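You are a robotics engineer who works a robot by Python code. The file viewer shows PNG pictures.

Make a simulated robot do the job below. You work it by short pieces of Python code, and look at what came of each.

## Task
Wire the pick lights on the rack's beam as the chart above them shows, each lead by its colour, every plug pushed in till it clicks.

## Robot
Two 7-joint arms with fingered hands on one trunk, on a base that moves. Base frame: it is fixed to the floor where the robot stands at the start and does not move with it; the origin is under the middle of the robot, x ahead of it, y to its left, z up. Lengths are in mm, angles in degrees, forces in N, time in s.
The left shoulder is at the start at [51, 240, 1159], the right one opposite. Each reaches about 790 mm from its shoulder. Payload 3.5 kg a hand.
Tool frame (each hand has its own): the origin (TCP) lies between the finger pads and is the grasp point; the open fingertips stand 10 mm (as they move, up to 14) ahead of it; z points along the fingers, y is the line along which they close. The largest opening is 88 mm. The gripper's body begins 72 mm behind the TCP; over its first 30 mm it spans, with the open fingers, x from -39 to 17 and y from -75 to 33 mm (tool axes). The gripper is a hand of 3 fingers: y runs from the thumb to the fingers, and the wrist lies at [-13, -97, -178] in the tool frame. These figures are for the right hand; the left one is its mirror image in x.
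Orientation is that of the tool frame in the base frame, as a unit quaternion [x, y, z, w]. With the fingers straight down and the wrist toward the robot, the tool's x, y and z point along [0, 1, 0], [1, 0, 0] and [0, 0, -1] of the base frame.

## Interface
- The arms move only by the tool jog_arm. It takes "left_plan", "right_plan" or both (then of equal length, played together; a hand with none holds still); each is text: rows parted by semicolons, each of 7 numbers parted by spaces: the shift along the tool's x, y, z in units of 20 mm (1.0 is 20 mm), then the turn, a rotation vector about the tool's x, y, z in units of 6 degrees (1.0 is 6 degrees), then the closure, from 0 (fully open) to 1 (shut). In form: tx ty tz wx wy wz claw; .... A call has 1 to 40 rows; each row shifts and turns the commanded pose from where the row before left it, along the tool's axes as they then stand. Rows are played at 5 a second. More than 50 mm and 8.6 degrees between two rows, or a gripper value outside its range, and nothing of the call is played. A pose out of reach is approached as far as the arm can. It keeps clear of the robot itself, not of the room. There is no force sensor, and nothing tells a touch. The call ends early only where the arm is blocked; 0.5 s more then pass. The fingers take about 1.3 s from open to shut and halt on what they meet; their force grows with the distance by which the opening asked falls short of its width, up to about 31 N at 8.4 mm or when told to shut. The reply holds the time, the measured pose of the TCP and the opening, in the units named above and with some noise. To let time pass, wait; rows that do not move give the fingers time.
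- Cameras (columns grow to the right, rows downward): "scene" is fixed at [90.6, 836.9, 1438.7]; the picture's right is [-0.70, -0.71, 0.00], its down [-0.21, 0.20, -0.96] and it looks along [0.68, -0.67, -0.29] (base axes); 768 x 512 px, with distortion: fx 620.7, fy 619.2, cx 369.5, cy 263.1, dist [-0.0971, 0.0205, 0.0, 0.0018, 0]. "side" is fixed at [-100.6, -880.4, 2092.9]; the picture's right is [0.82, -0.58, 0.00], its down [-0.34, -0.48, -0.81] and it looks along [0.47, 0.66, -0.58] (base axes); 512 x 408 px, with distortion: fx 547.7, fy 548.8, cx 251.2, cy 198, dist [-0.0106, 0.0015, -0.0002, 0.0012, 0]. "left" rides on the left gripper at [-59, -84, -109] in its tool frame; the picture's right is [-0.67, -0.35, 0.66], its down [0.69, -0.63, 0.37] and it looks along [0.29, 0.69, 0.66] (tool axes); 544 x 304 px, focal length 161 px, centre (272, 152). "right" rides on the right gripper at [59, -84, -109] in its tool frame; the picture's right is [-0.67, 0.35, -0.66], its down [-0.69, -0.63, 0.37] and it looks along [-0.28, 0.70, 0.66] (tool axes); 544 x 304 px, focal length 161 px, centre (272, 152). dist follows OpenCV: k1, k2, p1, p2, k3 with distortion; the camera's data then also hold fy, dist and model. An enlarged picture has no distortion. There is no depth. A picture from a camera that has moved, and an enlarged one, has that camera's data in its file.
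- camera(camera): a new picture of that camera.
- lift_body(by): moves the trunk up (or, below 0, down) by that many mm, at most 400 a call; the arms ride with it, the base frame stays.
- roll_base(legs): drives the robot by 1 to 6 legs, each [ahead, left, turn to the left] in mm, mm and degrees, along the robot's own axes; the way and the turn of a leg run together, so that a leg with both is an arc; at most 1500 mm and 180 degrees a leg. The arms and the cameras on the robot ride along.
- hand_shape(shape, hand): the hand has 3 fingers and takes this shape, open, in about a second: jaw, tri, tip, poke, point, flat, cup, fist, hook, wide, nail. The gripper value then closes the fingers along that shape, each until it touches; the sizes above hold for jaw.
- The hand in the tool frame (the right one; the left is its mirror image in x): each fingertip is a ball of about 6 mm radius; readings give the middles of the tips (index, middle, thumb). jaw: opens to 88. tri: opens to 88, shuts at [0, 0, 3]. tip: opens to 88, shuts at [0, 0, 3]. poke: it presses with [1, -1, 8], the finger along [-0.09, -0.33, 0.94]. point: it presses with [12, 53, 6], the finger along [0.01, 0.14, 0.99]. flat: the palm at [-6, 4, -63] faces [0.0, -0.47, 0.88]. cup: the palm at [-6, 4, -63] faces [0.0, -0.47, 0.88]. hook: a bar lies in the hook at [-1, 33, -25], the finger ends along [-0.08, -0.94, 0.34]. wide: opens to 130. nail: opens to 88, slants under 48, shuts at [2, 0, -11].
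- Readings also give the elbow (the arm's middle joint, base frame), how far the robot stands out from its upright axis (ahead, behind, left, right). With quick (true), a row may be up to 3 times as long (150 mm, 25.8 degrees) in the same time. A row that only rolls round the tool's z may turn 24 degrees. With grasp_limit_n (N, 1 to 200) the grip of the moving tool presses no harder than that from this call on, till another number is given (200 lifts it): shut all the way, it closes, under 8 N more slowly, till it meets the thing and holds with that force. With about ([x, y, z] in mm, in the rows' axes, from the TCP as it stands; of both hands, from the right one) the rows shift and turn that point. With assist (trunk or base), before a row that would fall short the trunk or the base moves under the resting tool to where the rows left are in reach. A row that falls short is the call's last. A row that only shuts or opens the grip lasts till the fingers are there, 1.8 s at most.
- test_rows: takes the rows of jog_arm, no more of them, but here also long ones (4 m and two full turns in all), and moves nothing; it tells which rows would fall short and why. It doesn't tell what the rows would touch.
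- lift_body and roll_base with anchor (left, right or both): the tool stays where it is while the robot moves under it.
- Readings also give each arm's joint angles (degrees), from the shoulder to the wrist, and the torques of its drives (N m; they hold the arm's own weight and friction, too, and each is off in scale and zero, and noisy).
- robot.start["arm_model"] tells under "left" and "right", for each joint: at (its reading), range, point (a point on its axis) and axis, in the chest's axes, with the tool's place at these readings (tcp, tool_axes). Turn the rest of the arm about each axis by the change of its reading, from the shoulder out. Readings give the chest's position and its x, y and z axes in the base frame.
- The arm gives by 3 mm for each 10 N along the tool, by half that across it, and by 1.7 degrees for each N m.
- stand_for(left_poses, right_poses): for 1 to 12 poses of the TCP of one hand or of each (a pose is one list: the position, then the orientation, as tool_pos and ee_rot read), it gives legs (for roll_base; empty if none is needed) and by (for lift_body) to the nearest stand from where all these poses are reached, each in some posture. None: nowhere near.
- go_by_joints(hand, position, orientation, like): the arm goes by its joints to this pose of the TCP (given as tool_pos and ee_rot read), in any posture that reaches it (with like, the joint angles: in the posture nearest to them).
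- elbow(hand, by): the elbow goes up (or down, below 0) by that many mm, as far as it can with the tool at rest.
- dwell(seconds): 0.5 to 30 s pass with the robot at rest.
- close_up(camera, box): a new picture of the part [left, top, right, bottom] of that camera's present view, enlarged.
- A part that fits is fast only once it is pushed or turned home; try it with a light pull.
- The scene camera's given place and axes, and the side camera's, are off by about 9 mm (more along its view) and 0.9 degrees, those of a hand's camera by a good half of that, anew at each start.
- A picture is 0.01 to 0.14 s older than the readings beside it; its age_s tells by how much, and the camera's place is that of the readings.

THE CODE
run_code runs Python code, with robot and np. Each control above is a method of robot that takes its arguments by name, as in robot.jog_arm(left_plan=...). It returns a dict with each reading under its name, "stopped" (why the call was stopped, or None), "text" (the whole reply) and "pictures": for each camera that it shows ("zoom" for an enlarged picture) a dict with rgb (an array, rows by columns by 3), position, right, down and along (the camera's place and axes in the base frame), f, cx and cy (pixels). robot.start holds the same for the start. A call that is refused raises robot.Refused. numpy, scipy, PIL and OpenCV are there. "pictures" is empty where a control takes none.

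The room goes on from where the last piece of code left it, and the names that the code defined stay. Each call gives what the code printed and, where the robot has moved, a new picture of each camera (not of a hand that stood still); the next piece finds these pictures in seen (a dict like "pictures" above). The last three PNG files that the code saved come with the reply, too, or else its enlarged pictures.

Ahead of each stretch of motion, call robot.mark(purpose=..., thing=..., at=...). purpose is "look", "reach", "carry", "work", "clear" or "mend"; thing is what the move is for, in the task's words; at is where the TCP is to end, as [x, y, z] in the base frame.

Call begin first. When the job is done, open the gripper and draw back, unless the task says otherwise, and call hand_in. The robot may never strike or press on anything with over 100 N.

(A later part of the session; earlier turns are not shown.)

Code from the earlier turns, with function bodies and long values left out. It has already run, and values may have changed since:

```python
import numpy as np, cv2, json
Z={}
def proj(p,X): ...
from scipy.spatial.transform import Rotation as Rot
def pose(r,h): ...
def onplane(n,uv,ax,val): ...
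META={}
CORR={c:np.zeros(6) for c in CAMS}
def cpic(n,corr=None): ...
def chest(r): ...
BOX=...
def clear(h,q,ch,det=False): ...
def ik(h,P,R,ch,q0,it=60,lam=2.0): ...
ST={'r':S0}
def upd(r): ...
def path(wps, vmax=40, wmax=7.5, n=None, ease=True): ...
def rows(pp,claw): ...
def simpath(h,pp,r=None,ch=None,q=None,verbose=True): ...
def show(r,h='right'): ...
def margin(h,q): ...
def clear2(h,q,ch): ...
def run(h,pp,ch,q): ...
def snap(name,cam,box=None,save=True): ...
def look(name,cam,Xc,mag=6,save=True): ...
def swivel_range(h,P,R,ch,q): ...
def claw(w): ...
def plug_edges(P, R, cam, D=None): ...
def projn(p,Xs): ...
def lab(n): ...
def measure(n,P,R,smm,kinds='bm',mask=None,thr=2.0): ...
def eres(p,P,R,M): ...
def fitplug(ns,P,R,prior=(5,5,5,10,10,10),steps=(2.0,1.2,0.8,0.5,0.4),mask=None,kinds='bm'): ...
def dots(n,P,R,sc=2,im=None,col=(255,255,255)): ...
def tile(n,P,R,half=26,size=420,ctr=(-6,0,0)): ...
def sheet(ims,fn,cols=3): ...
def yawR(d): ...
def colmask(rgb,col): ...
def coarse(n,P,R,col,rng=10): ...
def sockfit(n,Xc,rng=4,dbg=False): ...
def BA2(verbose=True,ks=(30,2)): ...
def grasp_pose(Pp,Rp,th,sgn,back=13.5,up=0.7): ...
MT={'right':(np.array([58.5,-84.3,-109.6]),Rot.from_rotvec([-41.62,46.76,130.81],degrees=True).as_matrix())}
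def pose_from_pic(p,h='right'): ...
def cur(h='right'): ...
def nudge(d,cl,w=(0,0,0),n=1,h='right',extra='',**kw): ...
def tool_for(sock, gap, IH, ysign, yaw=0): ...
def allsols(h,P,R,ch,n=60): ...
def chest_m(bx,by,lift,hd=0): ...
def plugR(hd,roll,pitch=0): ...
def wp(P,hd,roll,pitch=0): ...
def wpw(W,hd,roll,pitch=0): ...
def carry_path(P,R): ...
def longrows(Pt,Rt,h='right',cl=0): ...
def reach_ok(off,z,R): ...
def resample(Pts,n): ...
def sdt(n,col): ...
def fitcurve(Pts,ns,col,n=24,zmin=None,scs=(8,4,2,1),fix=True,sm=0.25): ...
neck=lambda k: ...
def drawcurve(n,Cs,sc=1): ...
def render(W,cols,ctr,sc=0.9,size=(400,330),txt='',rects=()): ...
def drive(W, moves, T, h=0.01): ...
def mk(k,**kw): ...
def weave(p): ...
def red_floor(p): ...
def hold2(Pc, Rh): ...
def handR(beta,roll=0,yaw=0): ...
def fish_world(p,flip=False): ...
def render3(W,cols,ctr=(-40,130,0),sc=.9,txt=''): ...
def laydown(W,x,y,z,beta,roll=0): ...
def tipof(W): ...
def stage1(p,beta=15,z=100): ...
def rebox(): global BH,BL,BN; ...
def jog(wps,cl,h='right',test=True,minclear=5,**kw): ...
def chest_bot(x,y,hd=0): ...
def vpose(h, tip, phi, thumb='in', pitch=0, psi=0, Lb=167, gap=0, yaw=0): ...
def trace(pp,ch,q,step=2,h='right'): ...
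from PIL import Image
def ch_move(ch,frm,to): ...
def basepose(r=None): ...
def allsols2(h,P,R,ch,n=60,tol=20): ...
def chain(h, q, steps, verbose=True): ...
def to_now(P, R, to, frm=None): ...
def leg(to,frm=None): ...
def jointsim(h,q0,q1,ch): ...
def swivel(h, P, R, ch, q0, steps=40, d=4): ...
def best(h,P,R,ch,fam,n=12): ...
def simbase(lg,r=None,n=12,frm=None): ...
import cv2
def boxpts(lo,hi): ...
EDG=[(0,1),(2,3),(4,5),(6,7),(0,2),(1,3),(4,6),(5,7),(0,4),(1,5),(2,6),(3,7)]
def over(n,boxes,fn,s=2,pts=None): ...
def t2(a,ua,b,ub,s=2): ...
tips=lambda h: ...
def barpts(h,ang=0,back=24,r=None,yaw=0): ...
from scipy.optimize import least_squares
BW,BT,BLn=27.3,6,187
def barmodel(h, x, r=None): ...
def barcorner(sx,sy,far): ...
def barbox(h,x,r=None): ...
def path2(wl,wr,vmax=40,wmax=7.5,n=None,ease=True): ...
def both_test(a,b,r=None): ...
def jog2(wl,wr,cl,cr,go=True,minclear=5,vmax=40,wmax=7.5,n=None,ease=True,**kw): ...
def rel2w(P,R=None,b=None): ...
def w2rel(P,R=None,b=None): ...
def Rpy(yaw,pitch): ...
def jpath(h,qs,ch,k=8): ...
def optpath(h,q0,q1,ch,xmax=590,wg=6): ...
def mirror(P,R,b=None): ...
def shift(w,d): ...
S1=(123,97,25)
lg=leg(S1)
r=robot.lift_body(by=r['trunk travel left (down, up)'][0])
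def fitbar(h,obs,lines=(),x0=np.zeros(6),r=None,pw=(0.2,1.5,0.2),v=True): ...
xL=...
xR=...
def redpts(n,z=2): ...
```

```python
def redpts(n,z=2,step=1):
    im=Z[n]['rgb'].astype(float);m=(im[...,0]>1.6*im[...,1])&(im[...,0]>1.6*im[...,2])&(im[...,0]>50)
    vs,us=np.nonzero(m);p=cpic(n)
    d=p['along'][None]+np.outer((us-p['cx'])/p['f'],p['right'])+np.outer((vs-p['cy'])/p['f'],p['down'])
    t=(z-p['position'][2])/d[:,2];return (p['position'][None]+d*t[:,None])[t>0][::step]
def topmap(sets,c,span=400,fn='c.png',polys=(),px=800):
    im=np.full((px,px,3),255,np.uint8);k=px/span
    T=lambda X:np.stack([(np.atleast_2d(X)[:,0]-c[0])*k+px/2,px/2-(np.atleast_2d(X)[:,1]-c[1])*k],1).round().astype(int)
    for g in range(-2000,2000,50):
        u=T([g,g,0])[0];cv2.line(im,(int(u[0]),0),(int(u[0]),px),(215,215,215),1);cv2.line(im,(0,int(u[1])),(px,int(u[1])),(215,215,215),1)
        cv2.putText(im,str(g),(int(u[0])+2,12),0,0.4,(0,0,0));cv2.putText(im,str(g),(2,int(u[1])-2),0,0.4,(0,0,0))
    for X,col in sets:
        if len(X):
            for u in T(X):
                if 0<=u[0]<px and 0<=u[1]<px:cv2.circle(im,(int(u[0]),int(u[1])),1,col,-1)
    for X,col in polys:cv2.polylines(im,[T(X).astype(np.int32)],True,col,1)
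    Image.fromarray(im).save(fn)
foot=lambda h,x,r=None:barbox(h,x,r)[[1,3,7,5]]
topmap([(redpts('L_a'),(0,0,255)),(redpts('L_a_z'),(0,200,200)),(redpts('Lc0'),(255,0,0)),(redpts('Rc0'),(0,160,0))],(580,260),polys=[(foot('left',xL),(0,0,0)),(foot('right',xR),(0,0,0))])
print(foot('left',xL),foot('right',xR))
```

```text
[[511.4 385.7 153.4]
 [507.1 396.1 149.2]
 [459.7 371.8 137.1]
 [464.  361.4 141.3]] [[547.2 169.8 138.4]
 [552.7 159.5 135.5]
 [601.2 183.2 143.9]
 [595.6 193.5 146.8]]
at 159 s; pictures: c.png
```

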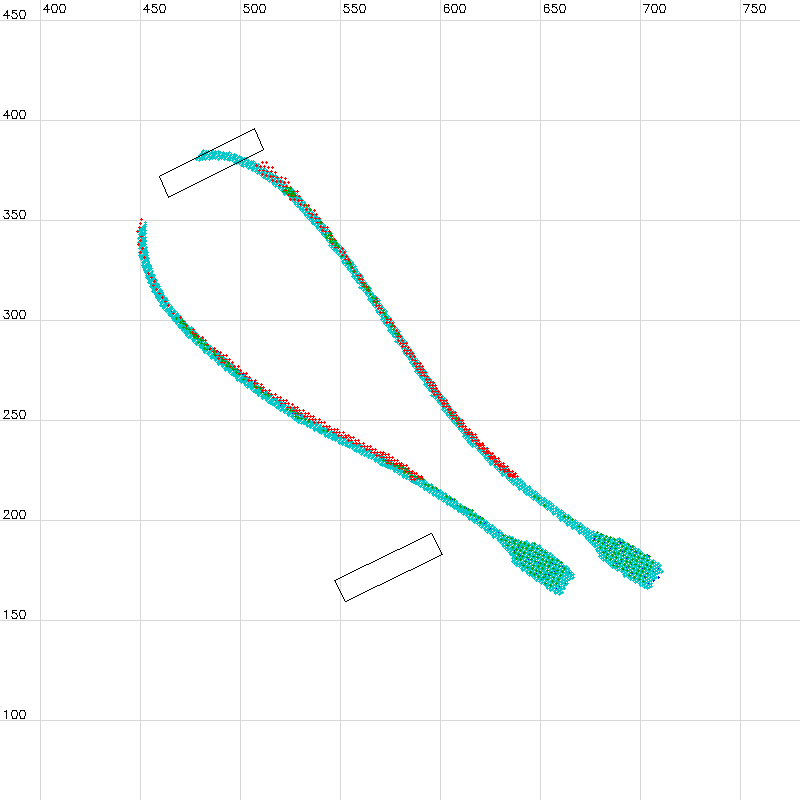

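```python
XB={'left':xL,'right':xR}
def barR(h,phi,pitch,yaw=0): return yawR(basepose()[2]+yaw)@vpose(h,(0,0,0),phi,pitch=pitch)[1]
def tool4bar(h,Rb,cpt,X,x=None):
    x=XB[h] if x is None else x;G=Rot.from_rotvec(x[3:],degrees=True).as_matrix();R=Rb@G.T
    return np.array(X,float)-Rb@cpt-R@(np.array([0,0,3])+x[:3]),R
def jog1(h,wps,cl=1,go=True,minclear=5,vmax=40,wmax=7.5,n=None,ease=True,extra='',start=None,**kw):
    r=ST['r'];pp=path([start or pose(r,h)]+wps,vmax,wmax,n,ease);ch=chest(r);q=np.array(r[h+'_joint angles']);w=(1e9,);m=1e9
    for i,(P,R) in enumerate(pp):
        q,ok=ik(h,P,R,ch,q);w=min(w,clear(h,q,ch,True)+(i,));m=min(m,margin(h,q))
        if not ok:print('ik fails',i)
    print(len(pp)-1,'rows; room',w,'margin',round(m),'q',np.round(q))
    c=np.linspace(cl[0],cl[1],len(pp))[1:] if isinstance(cl,tuple) else cl
    L=rows(pp,c)+extra;t=robot.test_rows(**{h+'_plan':L})['text'];ok='fall short' not in t
    if not ok:print(t[:600])
    if go and ok and w[0]>minclear:
        r=robot.jog_arm(**{h+'_plan':L},**kw);show(r,h);P,R=pose(r,h)
        print('   err',P-wps[-1][0],np.degrees(Rot.from_matrix(R@wps[-1][1].T).as_rotvec()),r[h+'_fingertips']);return r
    elif go:print('NOT MOVED')
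PEG=barcorner(1,1,1);Rpeg=barR('left',15,22)
w1=tool4bar('left',Rpeg,PEG,(482,352,50));w2=tool4bar('left',Rpeg,PEG,(482,352,6))
rest=[tool4bar('left',Rpeg,PEG,X) for X in [(482,352,-1),(472,379,-1),(450,410,-1),(405,430,-1)]]
jog1('left',[w1,w2]+rest,go=False)
robot.mark(purpose='mend',thing='red lead on the floor',at=w2[0].round().tolist())
r=jog1('left',[w1,w2],vmax=25)
```

```text
9 rows; room (123, 19, 'bench', 9) margin 19 q [ 25.  12. -40.  55. 124.  68. -33.]
8 rows; room (127, 5, 'bench', 0) margin 21 q [ 37.  -2. -41.  37. 121.  73. -31.]
t 161.0 stopped None | left [434.  372.7 169. ] open 9.3 q [36.6, -0.7, -43.6, 40.5, 122.6, 74.8, -31.5] elbow [224.1, 359.6, 563.2] clear (168, 0, 'sign')
   err [-0.4  0.9 -1.3] [0.1 0.  0.3] [[-5.2, 8.9, 3.5], [9.0, 8.6, 3.2], [0.2, -12.1, 1.6]]
at 161 s; pictures: scene, left, side
```

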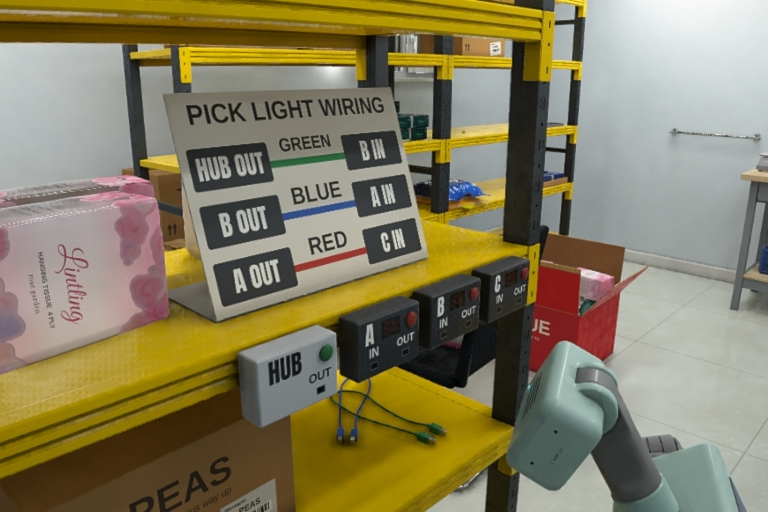

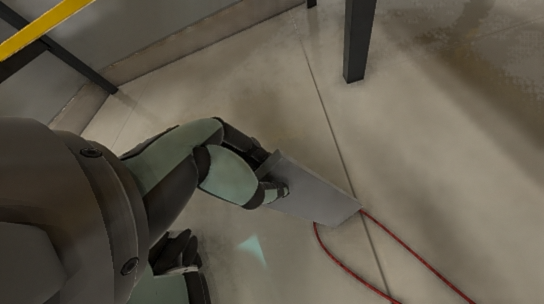

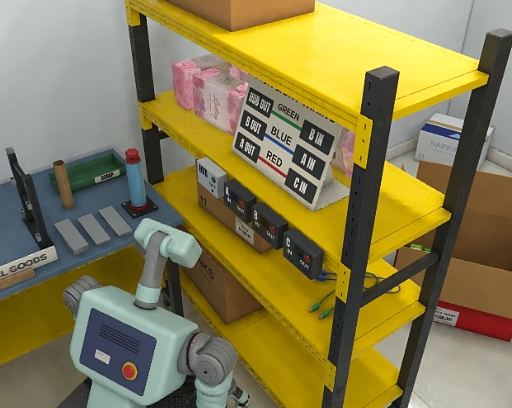

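```python
snap('Ld','left',[230,125,430,237],save=False)
wps=[tool4bar('left',Rpeg,PEG,X) for X in [(481,355,-2),(472,379,-2),(450,410,-2),(415,428,-2)]]
robot.mark(purpose='mend',thing='red lead on the floor',at=wps[-1][0].round().tolist())
r=jog1('left',wps,vmax=12)
snap('Le','left',[230,125,430,237],save=False);snap('Le0','left',save=False);snap('Re0','right',save=False)
over('Ld',[],'a.png');over('Le',[barbox('left',xL)],'b.png')
topmap([(redpts('L_a_z'),(0,200,200)),(redpts('Le0'),(255,0,0)),(redpts('Re0'),(0,160,0))],(550,280),polys=[(foot('left',xL),(0,0,0))],px=600)
```

```text
11 rows; room (125, 19, 'bench', 11) margin 21 q [ 27.  12. -42.  54. 126.  69. -33.]
t 164.2 stopped None | left [367.4 446.8 162.3] open 9.2 q [26.5, 12.5, -42.3, 55.4, 125.7, 70.0, -33.6] elbow [149.7, 413.7, 562.3] clear (126, 19, 'bench')
   err [ 0. -1.  0.] [ 0.   0.2 -0.2] [[-5.2, 8.9, 3.5], [9.0, 8.6, 3.2], [0.2, -12.1, 1.6]]
at 164 s; pictures: scene, left, side, a.png, b.png, c.png
```

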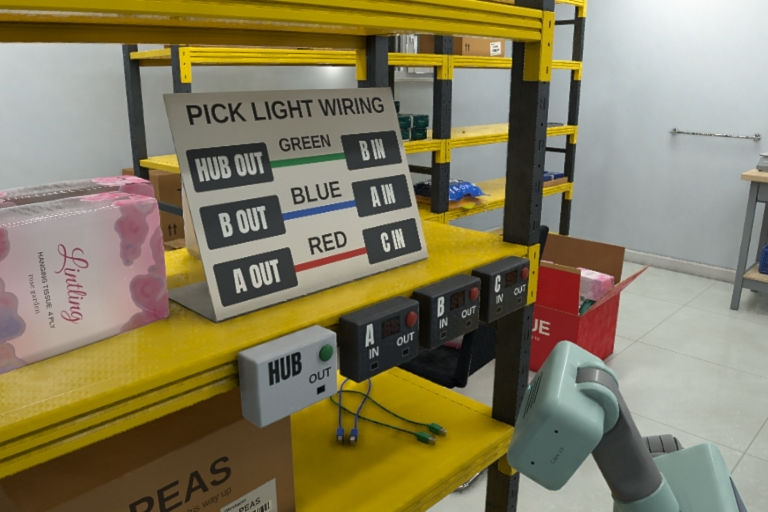

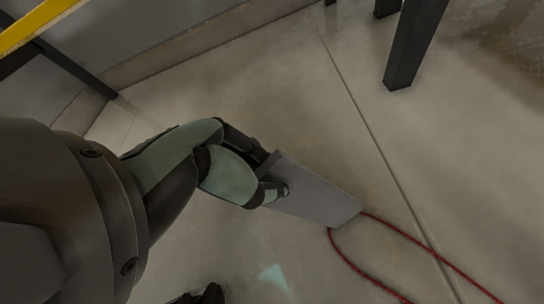

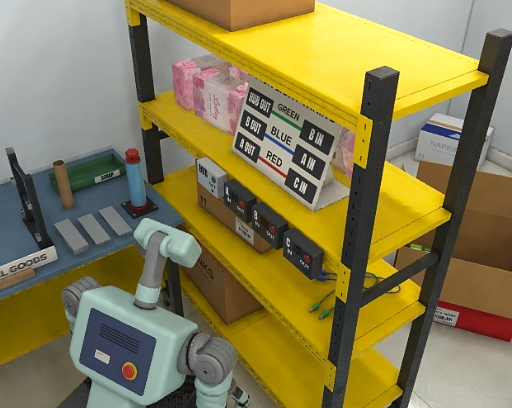

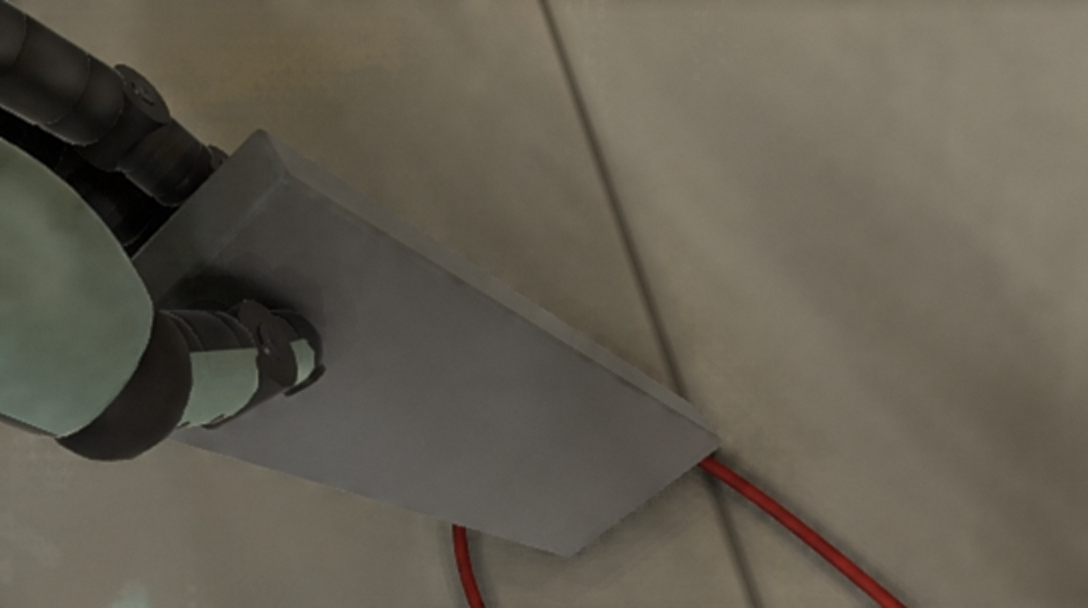

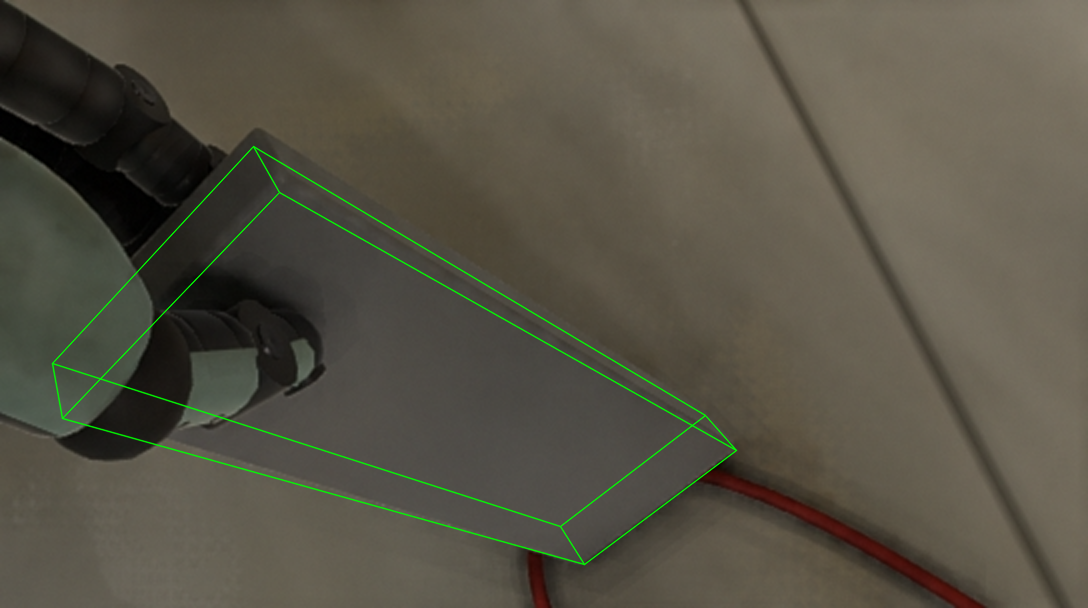

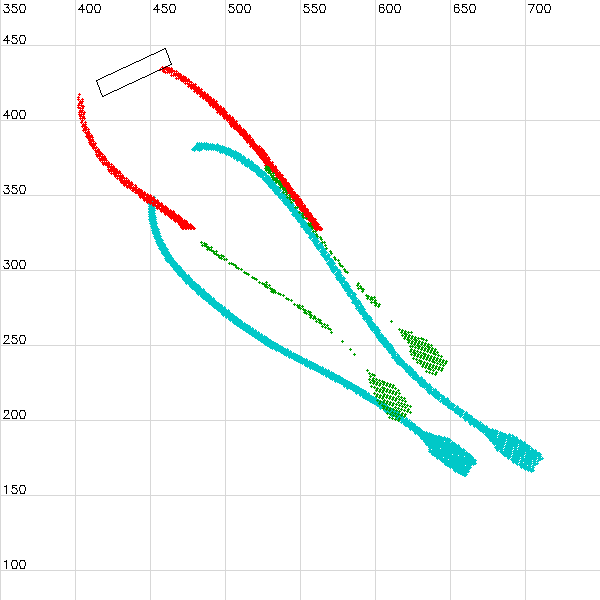

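```python
def floormap(names,c,span,px=800,fn='c.png'):
    g=(np.arange(px)-px/2)*span/px;X=np.stack([*np.meshgrid(c[0]+g,c[1]-g),np.zeros((px,px))],-1);out=[]
    for n in names:
        p=cpic(n);D=X-p['position'];z=D@p['along'];u=(D@p['right'])/z*p['f']+p['cx'];v=(D@p['down'])/z*p['f']+p['cy'];u[z<=0]=-99
        im=cv2.remap(Z[n]['rgb'],u.astype(np.float32),v.astype(np.float32),cv2.INTER_LINEAR).copy()
        for k in range(-3000,3000,500 if span>1500 else 100):
            a=int((k-c[0])*px/span+px/2);b=int(px/2-(k-c[1])*px/span);cv2.line(im,(a,0),(a,px),(0,255,255),1);cv2.line(im,(0,b),(px,b),(0,255,255),1);cv2.putText(im,str(k),(a+2,12),0,0.4,(0,255,0));cv2.putText(im,str(k),(2,b-2),0,0.4,(0,255,0))
        out.append(im)
    Image.fromarray(np.hstack(out)).save(fn)
cand=[]
for n in Z:
    p=Z[n]
    if META.get(n,{}).get('cam') in('left','right') and p['f']<200:
        D=np.array([-500,-200,0])-p['position'];z=D@p['along']
        if z>0:
            u=D@p['right']/z*p['f']+p['cx'];v=D@p['down']/z*p['f']+p['cy']
            if 0<u<544 and 0<v<304:cand.append(n);print(n,round(u),round(v),p['position'])
for k in ('left','right'):
    Z['st_'+k]=robot.start['pictures'][k];META['st_'+k]={'cam':k,'r':robot.start}
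floormap(['st_left','st_right'],(-300,0),3000,px=600)
Image.fromarray(np.hstack([Z['st_left']['rgb'],Z['st_right']['rgb']])).save('a.png')
```

```text
at 164 s; pictures: c.png, a.png
```

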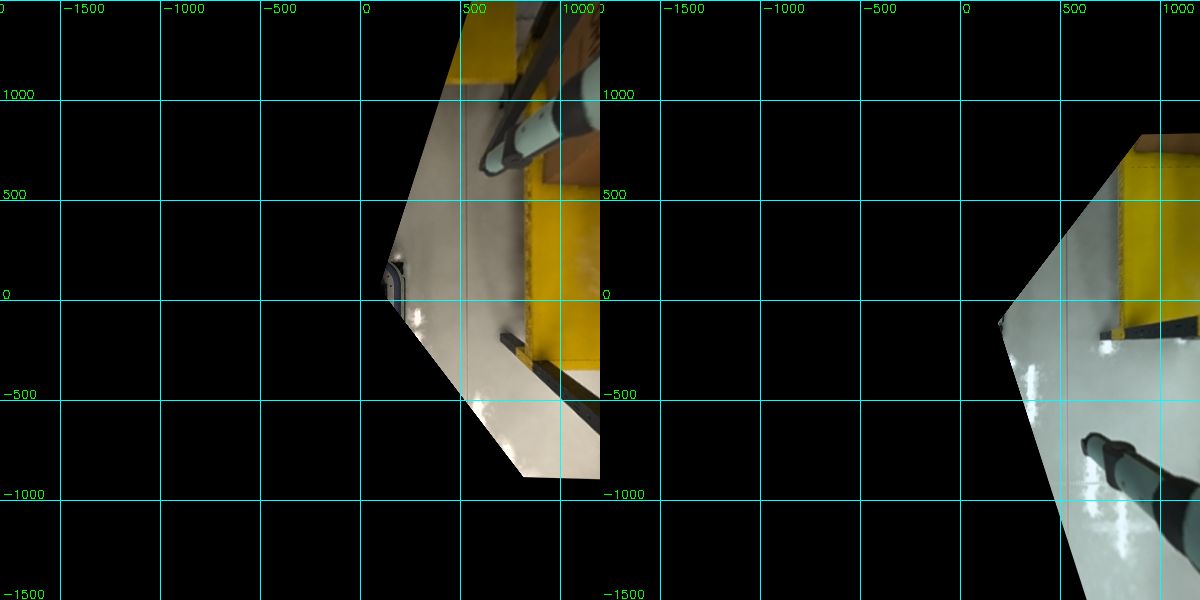

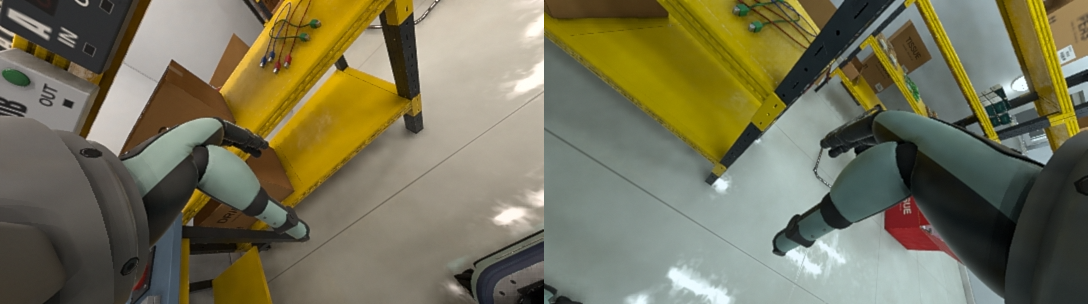

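```python
floormap(['Le0','Re0'],(-200,0),3000,px=600)
for n in ('Lb1',):pass
snap('S_d','side',save=False);floormap(['S_d'],(0,0),3000,px=500,fn='b.png')
```

```text
at 164 s; pictures: c.png, b.png
```

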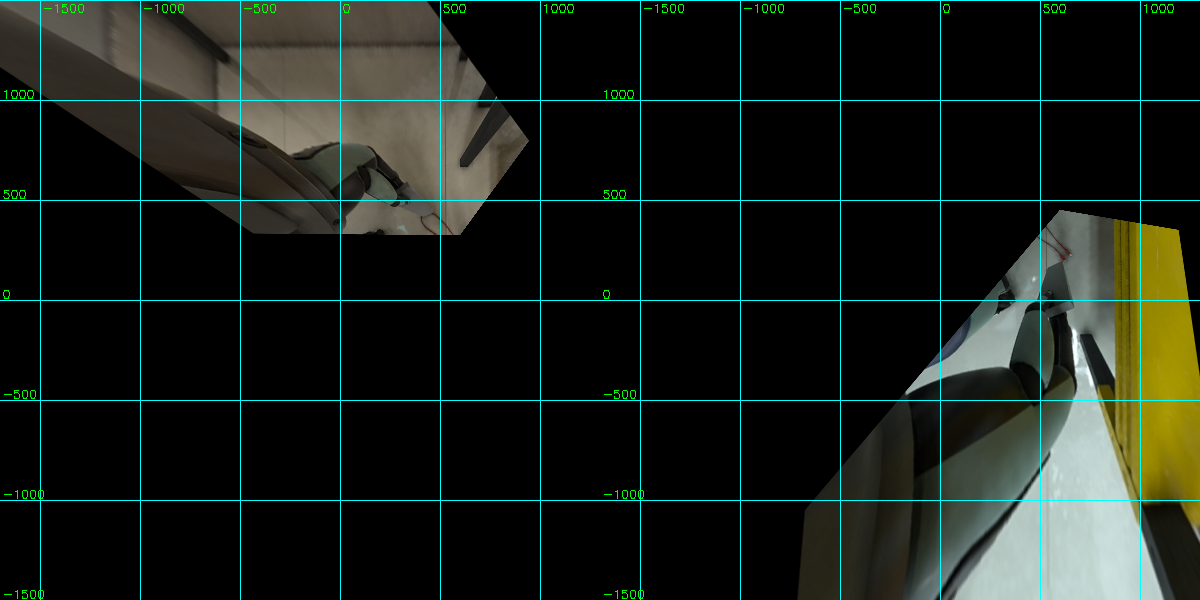

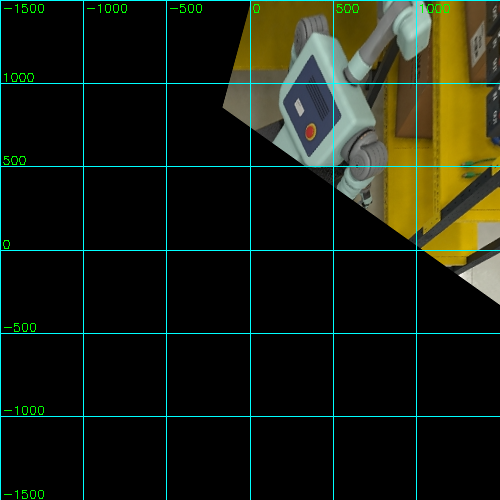

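```python
BOX['wall']=([-900,-2000,0],[-612,1400,2500]);rebox()
Rpeg2=barR('left',13,16)
wps=[tool4bar('left',Rpeg2,PEG,rel2w((365,182,-2)))]
robot.mark(purpose='mend',thing='red lead on the floor',at=wps[-1][0].round().tolist())
P_cmd=tool4bar('left',Rpeg,PEG,(415,428,-2))
r=jog1('left',wps,vmax=12,start=P_cmd)
if r is not None:
    robot.mark(purpose='mend',thing='red lead on the floor',at=(wps[-1][0]+yawR(25.3)@[-280,-125,0]).round().tolist())
    r=robot.roll_base(legs=[[-280,-125,0]]);show(r,'left');print(basepose())
snap('Lf','left',[230,125,430,237],save=False);snap('Lf0','left',save=False);snap('Rf0','right',save=False)
over('Lf',[barbox('left',xL)],'b.png')
topmap([(redpts('Le0'),(0,200,200)),(redpts('Re0'),(0,200,200)),(redpts('Lf0'),(255,0,0)),(redpts('Rf0'),(0,160,0))],(380,280),span=600,polys=[(foot('left',xL),(0,0,0))],px=600)
```

```text
4 rows; room (125, 19, 'bench', 0) margin 35 q [ 25.  13. -42.  59. 128.  76. -42.]
t 165.4 stopped None | left [344.4 440.2 164.9] open 8.7 q [24.4, 13.1, -41.7, 59.8, 128.3, 76.4, -42.7] elbow [139.4, 414.8, 561.0] clear (133, 19, 'bench')
   err [ 2.3 -1.  -1.3] [-0.2  0.1 -0.3] [[-5.2, 8.9, 3.5], [9.0, 8.6, 3.2], [-0.9, -12.5, 2.1]]
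t 167.8 stopped None | left [143.6 206.8 165.6] open 8.8 q [24.4, 13.1, -41.7, 59.7, 128.3, 76.4, -42.7] elbow [-58.6, 184.0, 561.9] clear (364, 19, 'bench')
[ -83.  -136.1   25.7]
at 168 s; pictures: scene, right, left, side, b.png, c.png
```

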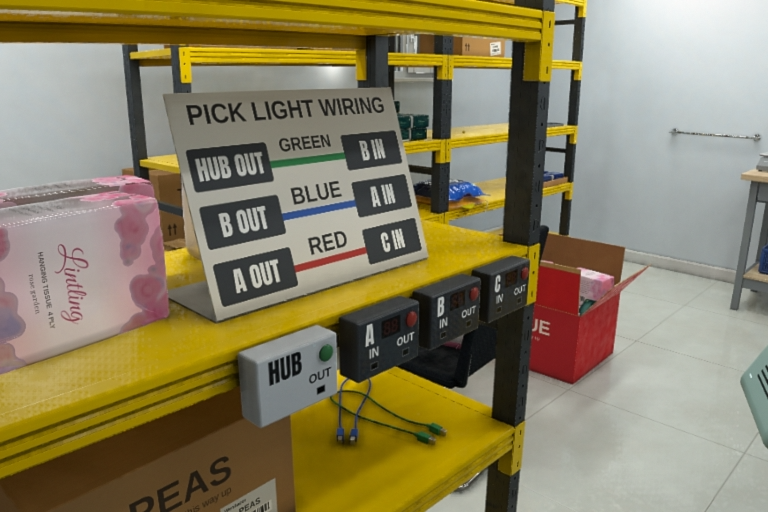

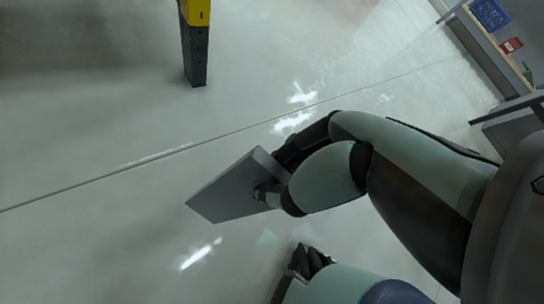

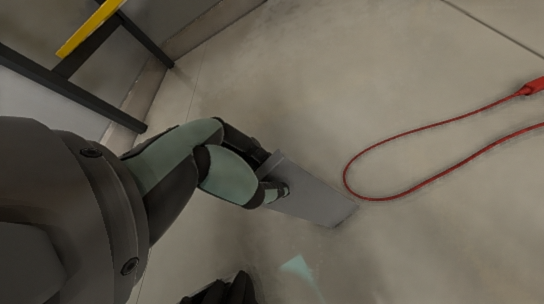

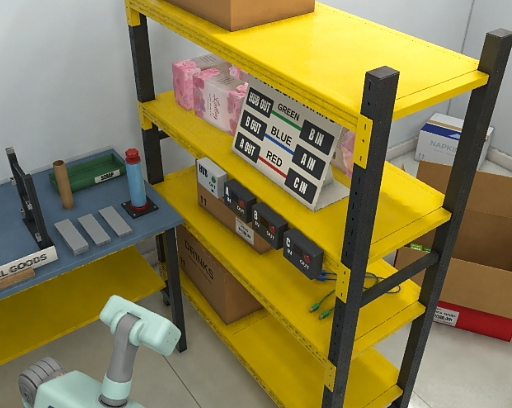

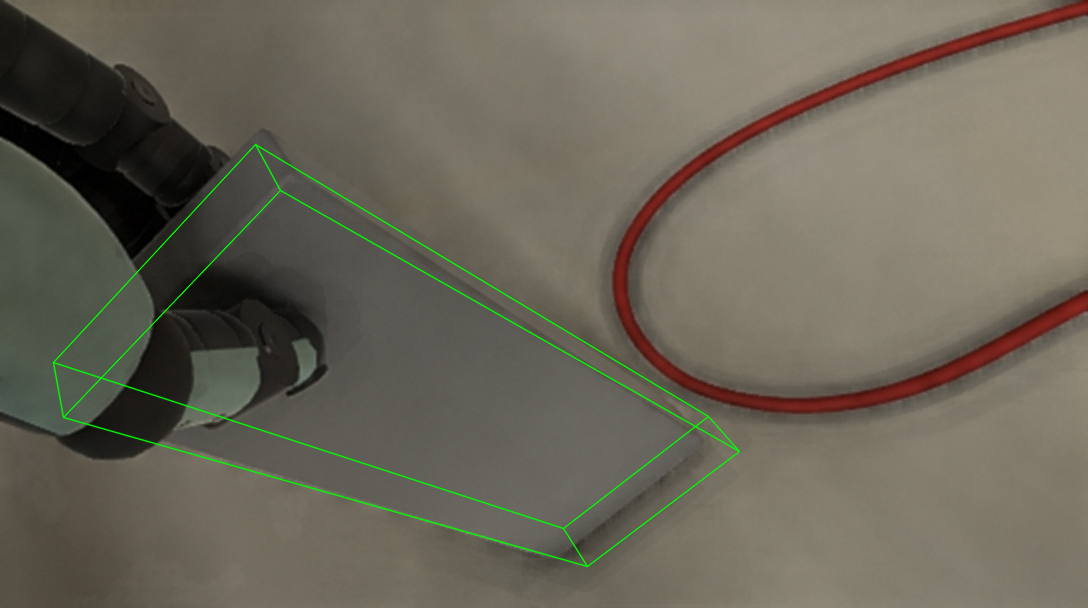

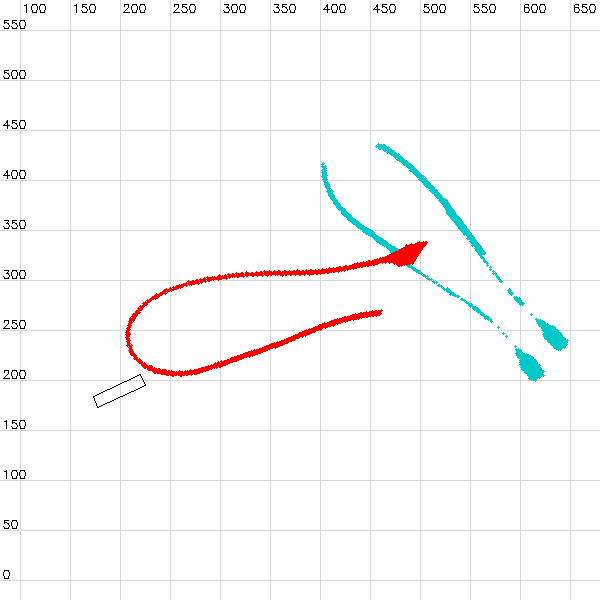

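```python
def tongs(tip,phi,gap,pitch=0,yaw=0,X=None,b=None):
    # tip (rel): middle between the inner bottom edges. returns tool poses (world)
    out={};b=basepose() if b is None else b
    for h,s in (('left',1),('right',-1)):
        G=yawR(b[2]+yaw)@Rot.from_euler('y',-pitch,degrees=True).as_matrix()
        Rb=G@vpose(h,(0,0,0),phi)[1]
        out[h]=tool4bar(h,Rb,barcorner(0,-1,1),rel2w(tip,b=b)+G@np.array([0,s*gap/2,0]),None if X is None else X[h])
    return out
XB={'left':np.array([2,-0.9,3.5,-1,0,-1.]),'right':np.array([2.4,-0.2,-0.2,-3,-3,0.6])}
T=tongs((378,0,50),20,150)
robot.mark(purpose='mend',thing='red lead on the floor',at=[480,300,200])
Pl,Rl=pose(ST['r'],'left')
r=jog2([(Pl+[0,0,25],Rl),T['left']],[T['right']],1,1,vmax=25,wmax=5)
if r is not None:
    B1=(-85,176,12);B2=(122,220,12)
    l1=leg(B1);l2=leg(B2,np.array(B1,float));print(l1,l2)
    r=robot.roll_base(legs=[l1,l2]);show(r,'left');show(r,'right');print(basepose())
snap('Lg0','left',save=False);snap('Rg0','right',save=False)
```

```text
7 rows; room (296, 19, 'post', 'R', 0) hand-hand 127 margin 15 qL [ 29.  13. -38.  72. 149.  88. -69.] qR [ 21.   0. -18.  72. 137.  79. -79.]
t 170.3 stopped None | left [198.3 156.6 207.1] open 8.8 q [28.5, 13.6, -37.3, 72.8, 148.7, 88.5, -69.0] elbow [-38.3, 191.7, 563.8] clear (363, 5, 'bench')
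t 170.3 stopped None | right [315.7 -96.5 203.7] open 9.8 q [22.9, 6.3, -26.4, 73.3, 141.9, 82.1, -73.8] elbow [163.3, -298.1, 561.5] clear (324, 15, 'low')
   err left [-0.6  2.2  0.2] [ 0.2 -0.2  0. ] [[-5.2, 8.9, 3.5], [9.6, 9.4, 3.4], [-0.9, -12.2, 2.0]]
   err right [0.7 0.8 0.2] [0.1 0.1 0.3] [[4.8, 9.9, 3.6], [-9.6, 10.2, 3.4], [-0.6, -10.6, 2.3]]
[98.8, 296.5, -13.7] [211.6, 0.0, 0.0]
t 173.9 stopped None | left [469.2 432.8 205.7] open 8.8 q [28.6, 13.6, -37.3, 72.9, 148.7, 88.6, -69.1] elbow [245.0, 521.6, 562.2] clear (32, 5, 'bench')
t 173.9 stopped None | right [521.  158.4 202.7] open 9.8 q [22.8, 6.3, -26.4, 73.2, 141.9, 82.0, -73.7] elbow [322.6, -1.4, 563.1] clear (111, 15, 'low')
[127.9 213.   11.5]
at 174 s; pictures: scene, right, left, side
```

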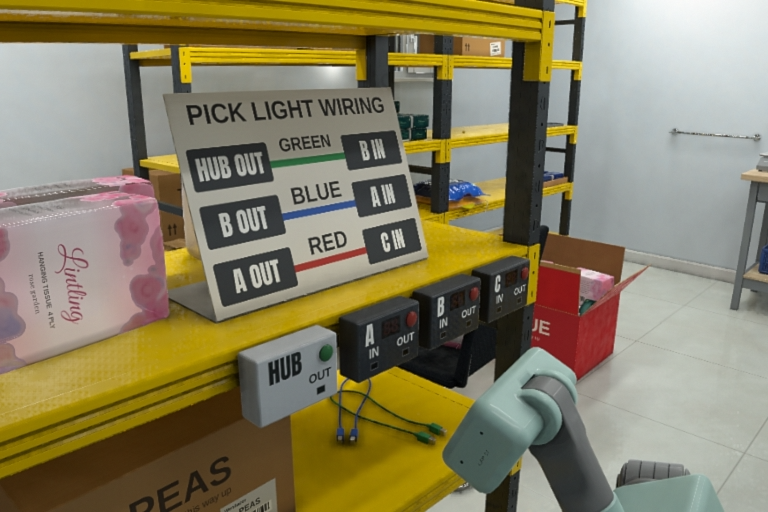

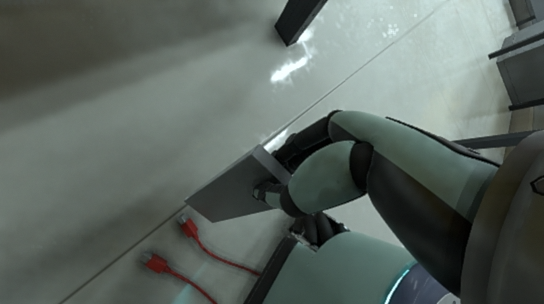

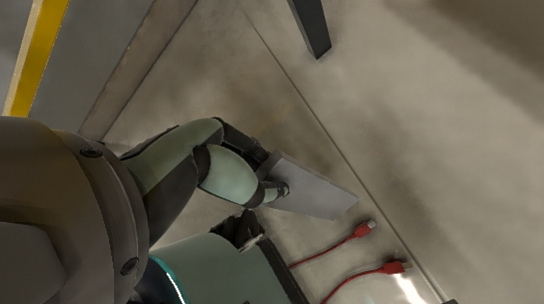

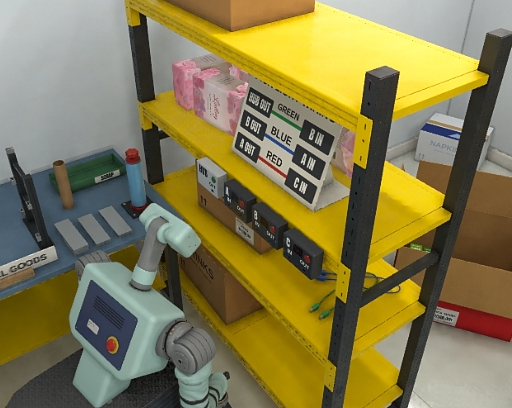

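```python
BOX['bench']=([-600,614,690],[650,1400,802]);BOX['benchleg']=([590,645,0],[645,700,700]);rebox()
BL_=[230,140,522,304];BR_=[22,140,314,304]
snap('Lg','left',BL_,save=False);snap('Rg','right',BR_,save=False)
over('Lg',[barbox('left',XB['left']),barbox('right',XB['right'])],'a.png');over('Rg',[barbox('right',XB['right']),barbox('left',XB['left'])],'b.png')
RP=lambda n,z=7:np.array([w2rel(X) for X in redpts(n,z,2)])
topmap([(RP('Lg'),(255,0,0)),(RP('Rg'),(0,160,0))],(370,0),span=240,polys=[(np.array([w2rel(X) for X in foot(h,XB[h])]),(0,0,0)) for h in XB],px=720)
```

```text
at 174 s; pictures: a.png, b.png, c.png
```

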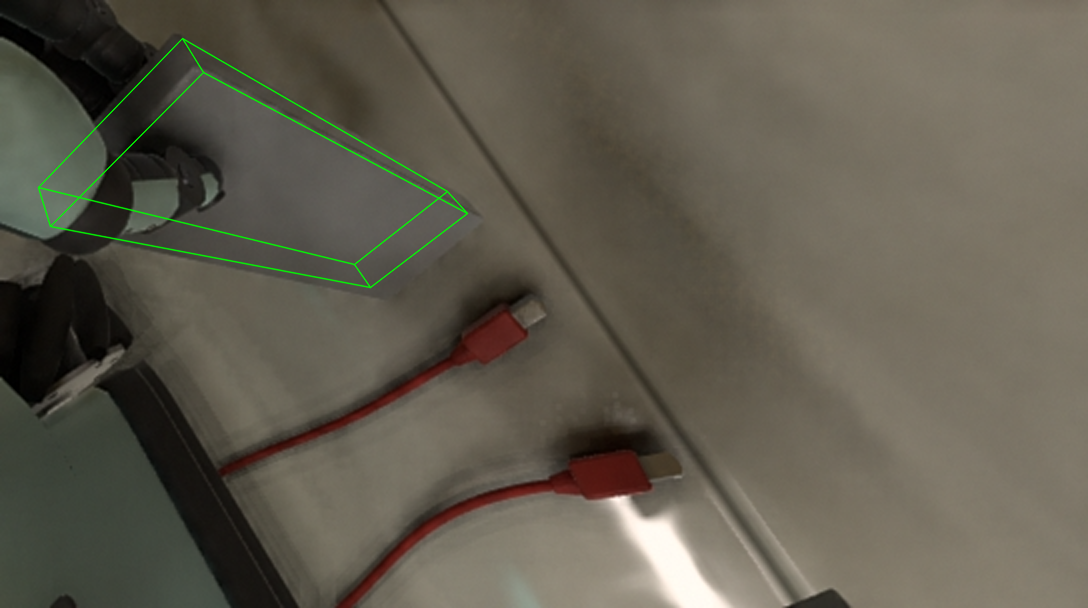

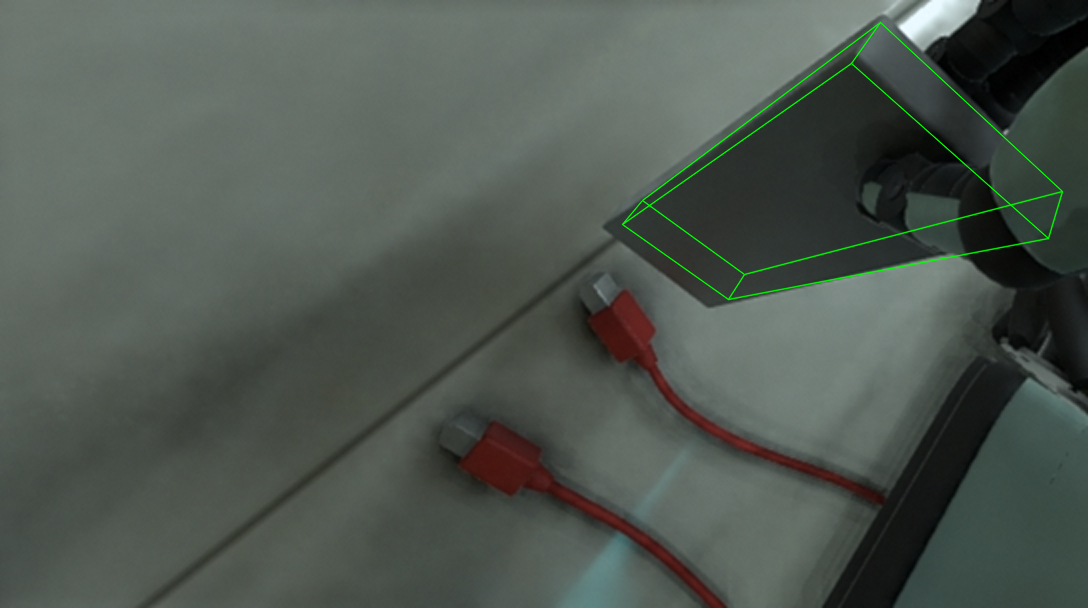

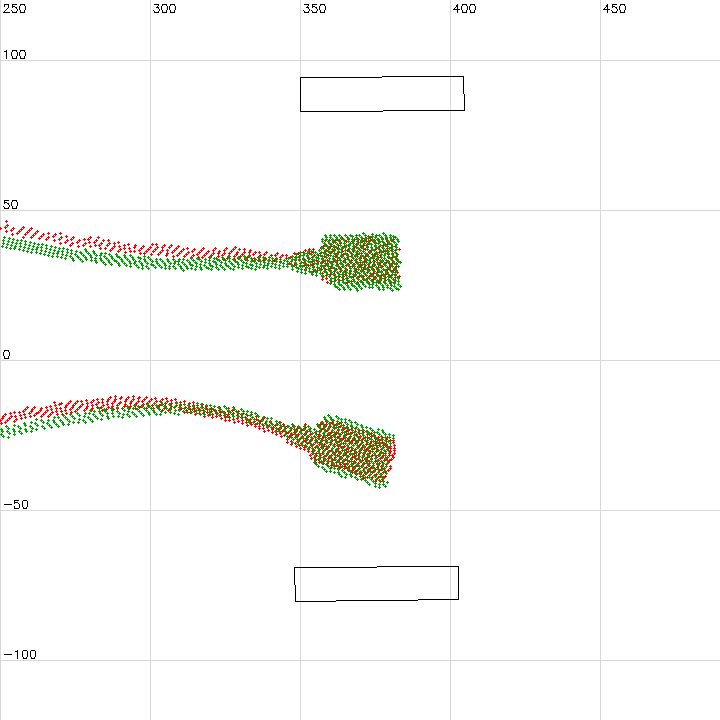

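```python
ZB={'left':[230,125,430,237],'right':[114,125,314,237]}
def barpx(h,x,n):
    O,G=barmodel(h,x);return {c:np.array(proj(cpic(n),O+G@barcorner(*c))) for c in [(a,b,f) for a in(-1,1) for b in(-1,1) for f in(0,1)]}
snap('Lh','left',ZB['left'],save=False);snap('Rh','right',ZB['right'],save=False)
def enh(n,s=2,g=0.6):
    im=cv2.resize(Z[n]['rgb'],None,fx=s,fy=s,interpolation=cv2.INTER_CUBIC).astype(float);lo,hi=np.percentile(im,[1,99]);return (np.clip((im-lo)/(hi-lo),0,1)**g*255).astype(np.uint8)
Image.fromarray(enh('Lh',g=1)).save('a.png');Image.fromarray(enh('Rh',g=0.8)).save('b.png')
```

```text
at 174 s; pictures: a.png, b.png
```

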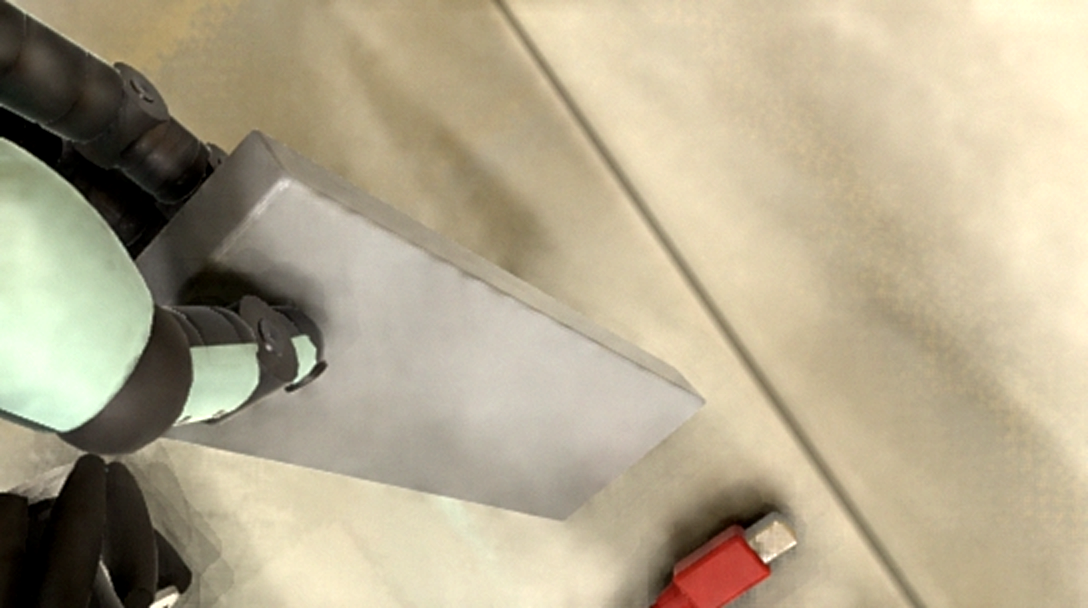

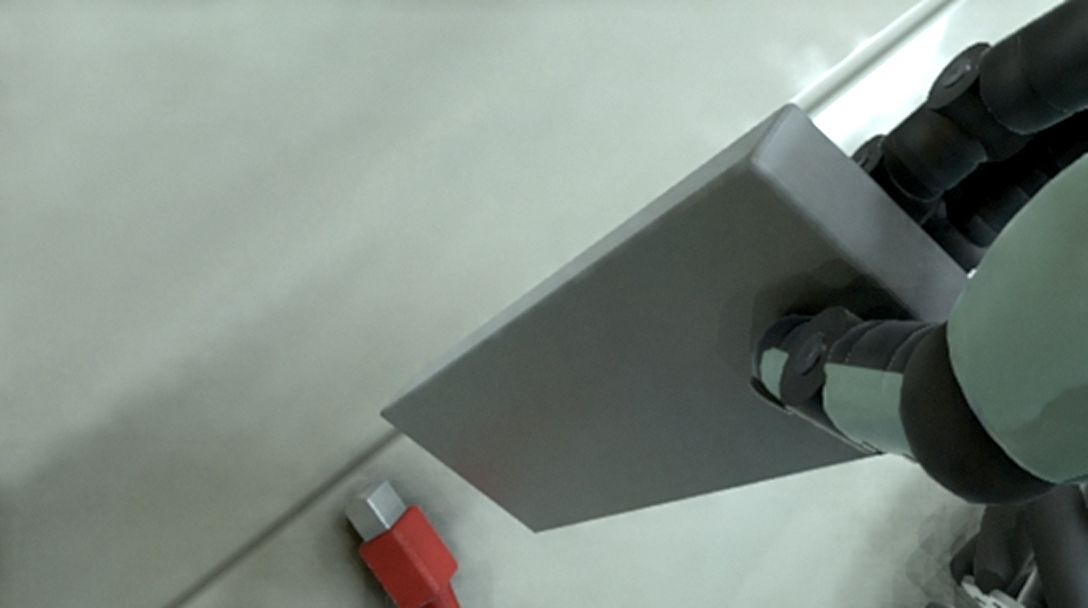

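```python
MOUNT={}
for h in ('left','right'):
    Ts=[];Rs=[]
    for n in Z:
        if META.get(n,{}).get('cam')==h and Z[n]['f']<200 and n!='_now' and 'r' in META[n] and META[n]['r'] is not None:
            p=Z[n];P,R=pose(META[n]['r'],h);Rc=np.stack([p['right'],p['down'],p['along']],1);t=R.T@(p['position']-P)
            if np.linalg.norm(t-[59*(1 if h=='right' else -1),-84,-109])<5:Ts.append(t);Rs.append(R.T@Rc)
    MOUNT[h]=(np.mean(Ts,0),Rot.from_matrix(Rs).mean().as_matrix());print(h,len(Ts),MOUNT[h][0],np.std(Ts,0),np.degrees((Rot.from_matrix(Rs)*Rot.from_matrix(MOUNT[h][1]).inv()).magnitude()).round(2))
print({k:(v if np.ndim(v)==0 else np.round(v,3)) for k,v in Z['Lh'].items() if k!='rgb'});print({k:(v if np.ndim(v)==0 else np.round(v,3)) for k,v in Z['Lg0'].items() if k!='rgb'})
```

```text
left 9 [ -58.7  -83.7 -109.5] [1.  0.9 0.8] [0.1 0.1 0.2 0.1 0.1 0.2 0.1 0.1 0.1]
right 6 [  57.8  -82.8 -109.7] [0.3 0.5 0.2] [0.2 0.1 0.1 0.2 0.1 0.3]
{'position': array([532.9, 403.7, 338.7]), 'right': array([ 0.8, -0.4, -0.5]), 'down': array([-0.5, -0.8, -0.1]), 'along': array([-0.3,  0.4, -0.9]), 'f': 437.2, 'cx': 114.6, 'cy': 73.3, 'age_s': 0.084}
{'position': array([532.9, 403.7, 338.7]), 'right': array([ 0.8, -0.4, -0.5]), 'down': array([-0.5, -0.8, -0.1]), 'along': array([-0.3,  0.4, -0.9]), 'f': 161.1, 'cx': 272.0, 'cy': 152.0, 'age_s': 0.084}
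at 174 s; pictures: none, as the robot has not moved
```

```python
print(MT.keys(),CORR)
def toolcam(n):
    h=META[n]['cam'];c=CORR[h];t=np.array([59.*(1 if h=='right' else -1),-84,-109]) if h not in MT else MT[h][0];Rm=MOUNT[h][1] if h not in MT else MT[h][1]
    q={k:v for k,v in Z[n].items() if k!='rgb'};q['position']=t+Rm@c[:3];q['right'],q['down'],q['along']=(Rm@Rot.from_rotvec(np.radians(c[3:])).as_matrix()).T;return q
def bar_t(x): return np.array([0,0,3])+x[:3],Rot.from_rotvec(x[3:],degrees=True).as_matrix()
def fitbar_t(n,pts,lines=(),x0=np.zeros(6),pw=(0.2,1.5,0.2)):
    p=toolcam(n);U=lambda uv:(np.array(uv)+.5)/2-.5
    def f(x):
        O,G=bar_t(x);e=[]
        for c,uv in pts:e+=list(np.array(proj(p,O+G@barcorner(*c)))-U(uv))
        for c1,c2,uv in lines:
            a=np.array(proj(p,O+G@barcorner(*c1)));b=np.array(proj(p,O+G@barcorner(*c2)));d=(b-a)/np.linalg.norm(b-a);w=U(uv)-a;e.append(d[0]*w[1]-d[1]*w[0])
        return np.array(e+list((x[:3]-x0[:3])*pw))
    s=least_squares(f,x0);print(n,s.x,'res',s.fun[:-3]);return s.x
def fitL(n,a,b,c,d,e): return fitbar_t(n,[((-1,1,0),a),((-1,-1,0),b),((-1,-1,1),c),((1,-1,1),d)],[((1,-1,0),(1,-1,1),e)])
def fitR(n,a,b,c,d,e): return fitbar_t(n,[((1,1,0),a),((1,-1,0),b),((1,-1,1),c),((-1,-1,1),d)],[((-1,-1,0),(-1,-1,1),e)])
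print(fitL('Lc',(252,128),(279,178),(742,438),(586,561),(180,440)),fitR('Rc',(785,102),(747,168),(389,427),(549,542),(890,455)))
XB={'left':fitL('Lh',(257,128),(286,179),(707,402),(563,521),(170,438)),'right':fitR('Rh',(791,100),(752,163),(379,414),(534,533),(880,455))}
for h in XB:print(h,np.array([w2rel(X) for X in foot(h,XB[h])]))
```

```text
dict_keys(['right']) {'scene': array([-3.7, -9.3,  9.2,  0.3, -0.2,  0.3]), 'side': array([-0.9,  3.1,  4. ,  0.1,  0.3,  0. ]), 'left': array([ 1.6,  0.6, -5.2, -0.1, -0.2,  0. ]), 'right': array([ 0.3,  0.6, 11.1, -0.2, -0.1,  0.4])}
Lc [ 1.4 -0.6  2.9  5.6 -1.4 -1.9] res [ 0.2  1.2 -0.4 -1.5 -1.1  1.6  1.2 -1.6 -0.1]
Rc [ 2.5 -0.9  0.4 -0.5 -3.3  0.4] res [ 0.5  2.3 -0.2 -2.1  0.3  1.  -0.2 -1.  -0.5]
[ 1.4 -0.6  2.9  5.6 -1.4 -1.9] [ 2.5 -0.9  0.4 -0.5 -3.3  0.4]
Lh [ 0.6 -0.7  2.4  1.2 -1.  -2.9] res [-0.8  1.2  0.4 -0.9 -0.4  0.5  0.4 -0.4  0.8]
Rh [ 2.9 -0.6  0.8 -0.6 -1.8  1.7] res [ 0.4  2.  -0.2 -1.8 -0.1  0.7  0.2 -0.8 -0.2]
left [[409.1  79.1  52.4]
 [408.7  90.2  47.9]
 [354.1  87.8  47.4]
 [354.6  76.7  52. ]]
right [[351.9 -61.4  51.2]
 [351.8 -72.5  46.5]
 [406.4 -73.2  46.9]
 [406.5 -62.1  51.5]]
at 174 s; pictures: none, as the robot has not moved
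```

```python
T1=tongs((371,1,12),20,112);T2=tongs((371,1,5.6),20,100);T3=tongs((371,1,5.6),20,27)
robot.mark(purpose='mend',thing='red lead on the floor',at=T3['right'][0].round().tolist())
r=jog2([T1['left'],T2['left'],T3['left']],[T1['right'],T2['right'],T3['right']],1,1,vmax=7,wmax=3)
CMD=dict(T3)
def barshot(k):
    snap('L'+k,'left',ZB['left'],save=False);snap('R'+k,'right',ZB['right'],save=False)
    snap('L'+k+'w','left',[280,175,460,276],save=False);snap('R'+k+'w','right',[84,175,264,276],save=False)
def ovt(n,x,im):
    p=toolcam(n);O,G=bar_t(x);B=O+boxpts((-BW,-BT,-24),(BW,BT,BLn-24))@G.T;uv=(np.array([proj(p,X) for X in B])+.5)*2-.5;im=im.copy()
    for a,b in EDG:cv2.line(im,tuple(uv[a].round().astype(int).tolist()),tuple(uv[b].round().astype(int).tolist()),(0,255,0),1,cv2.LINE_AA)
    return im
barshot('i')
Image.fromarray(ovt('Liw',XB['left'],enh('Liw',g=0.9))).save('a.png');Image.fromarray(ovt('Riw',XB['right'],enh('Riw',g=0.8))).save('b.png')
```

```text
15 rows; room (50, 3, 'bench', 'L', 0) hand-hand -11 margin 15 qL [ 39.  -2. -38.  42. 146.  75. -58.] qR [ 33.  -4. -27.  46. 138.  71. -60.]
NOT MOVED
at 174 s; pictures: scene, side, a.png, b.png
```

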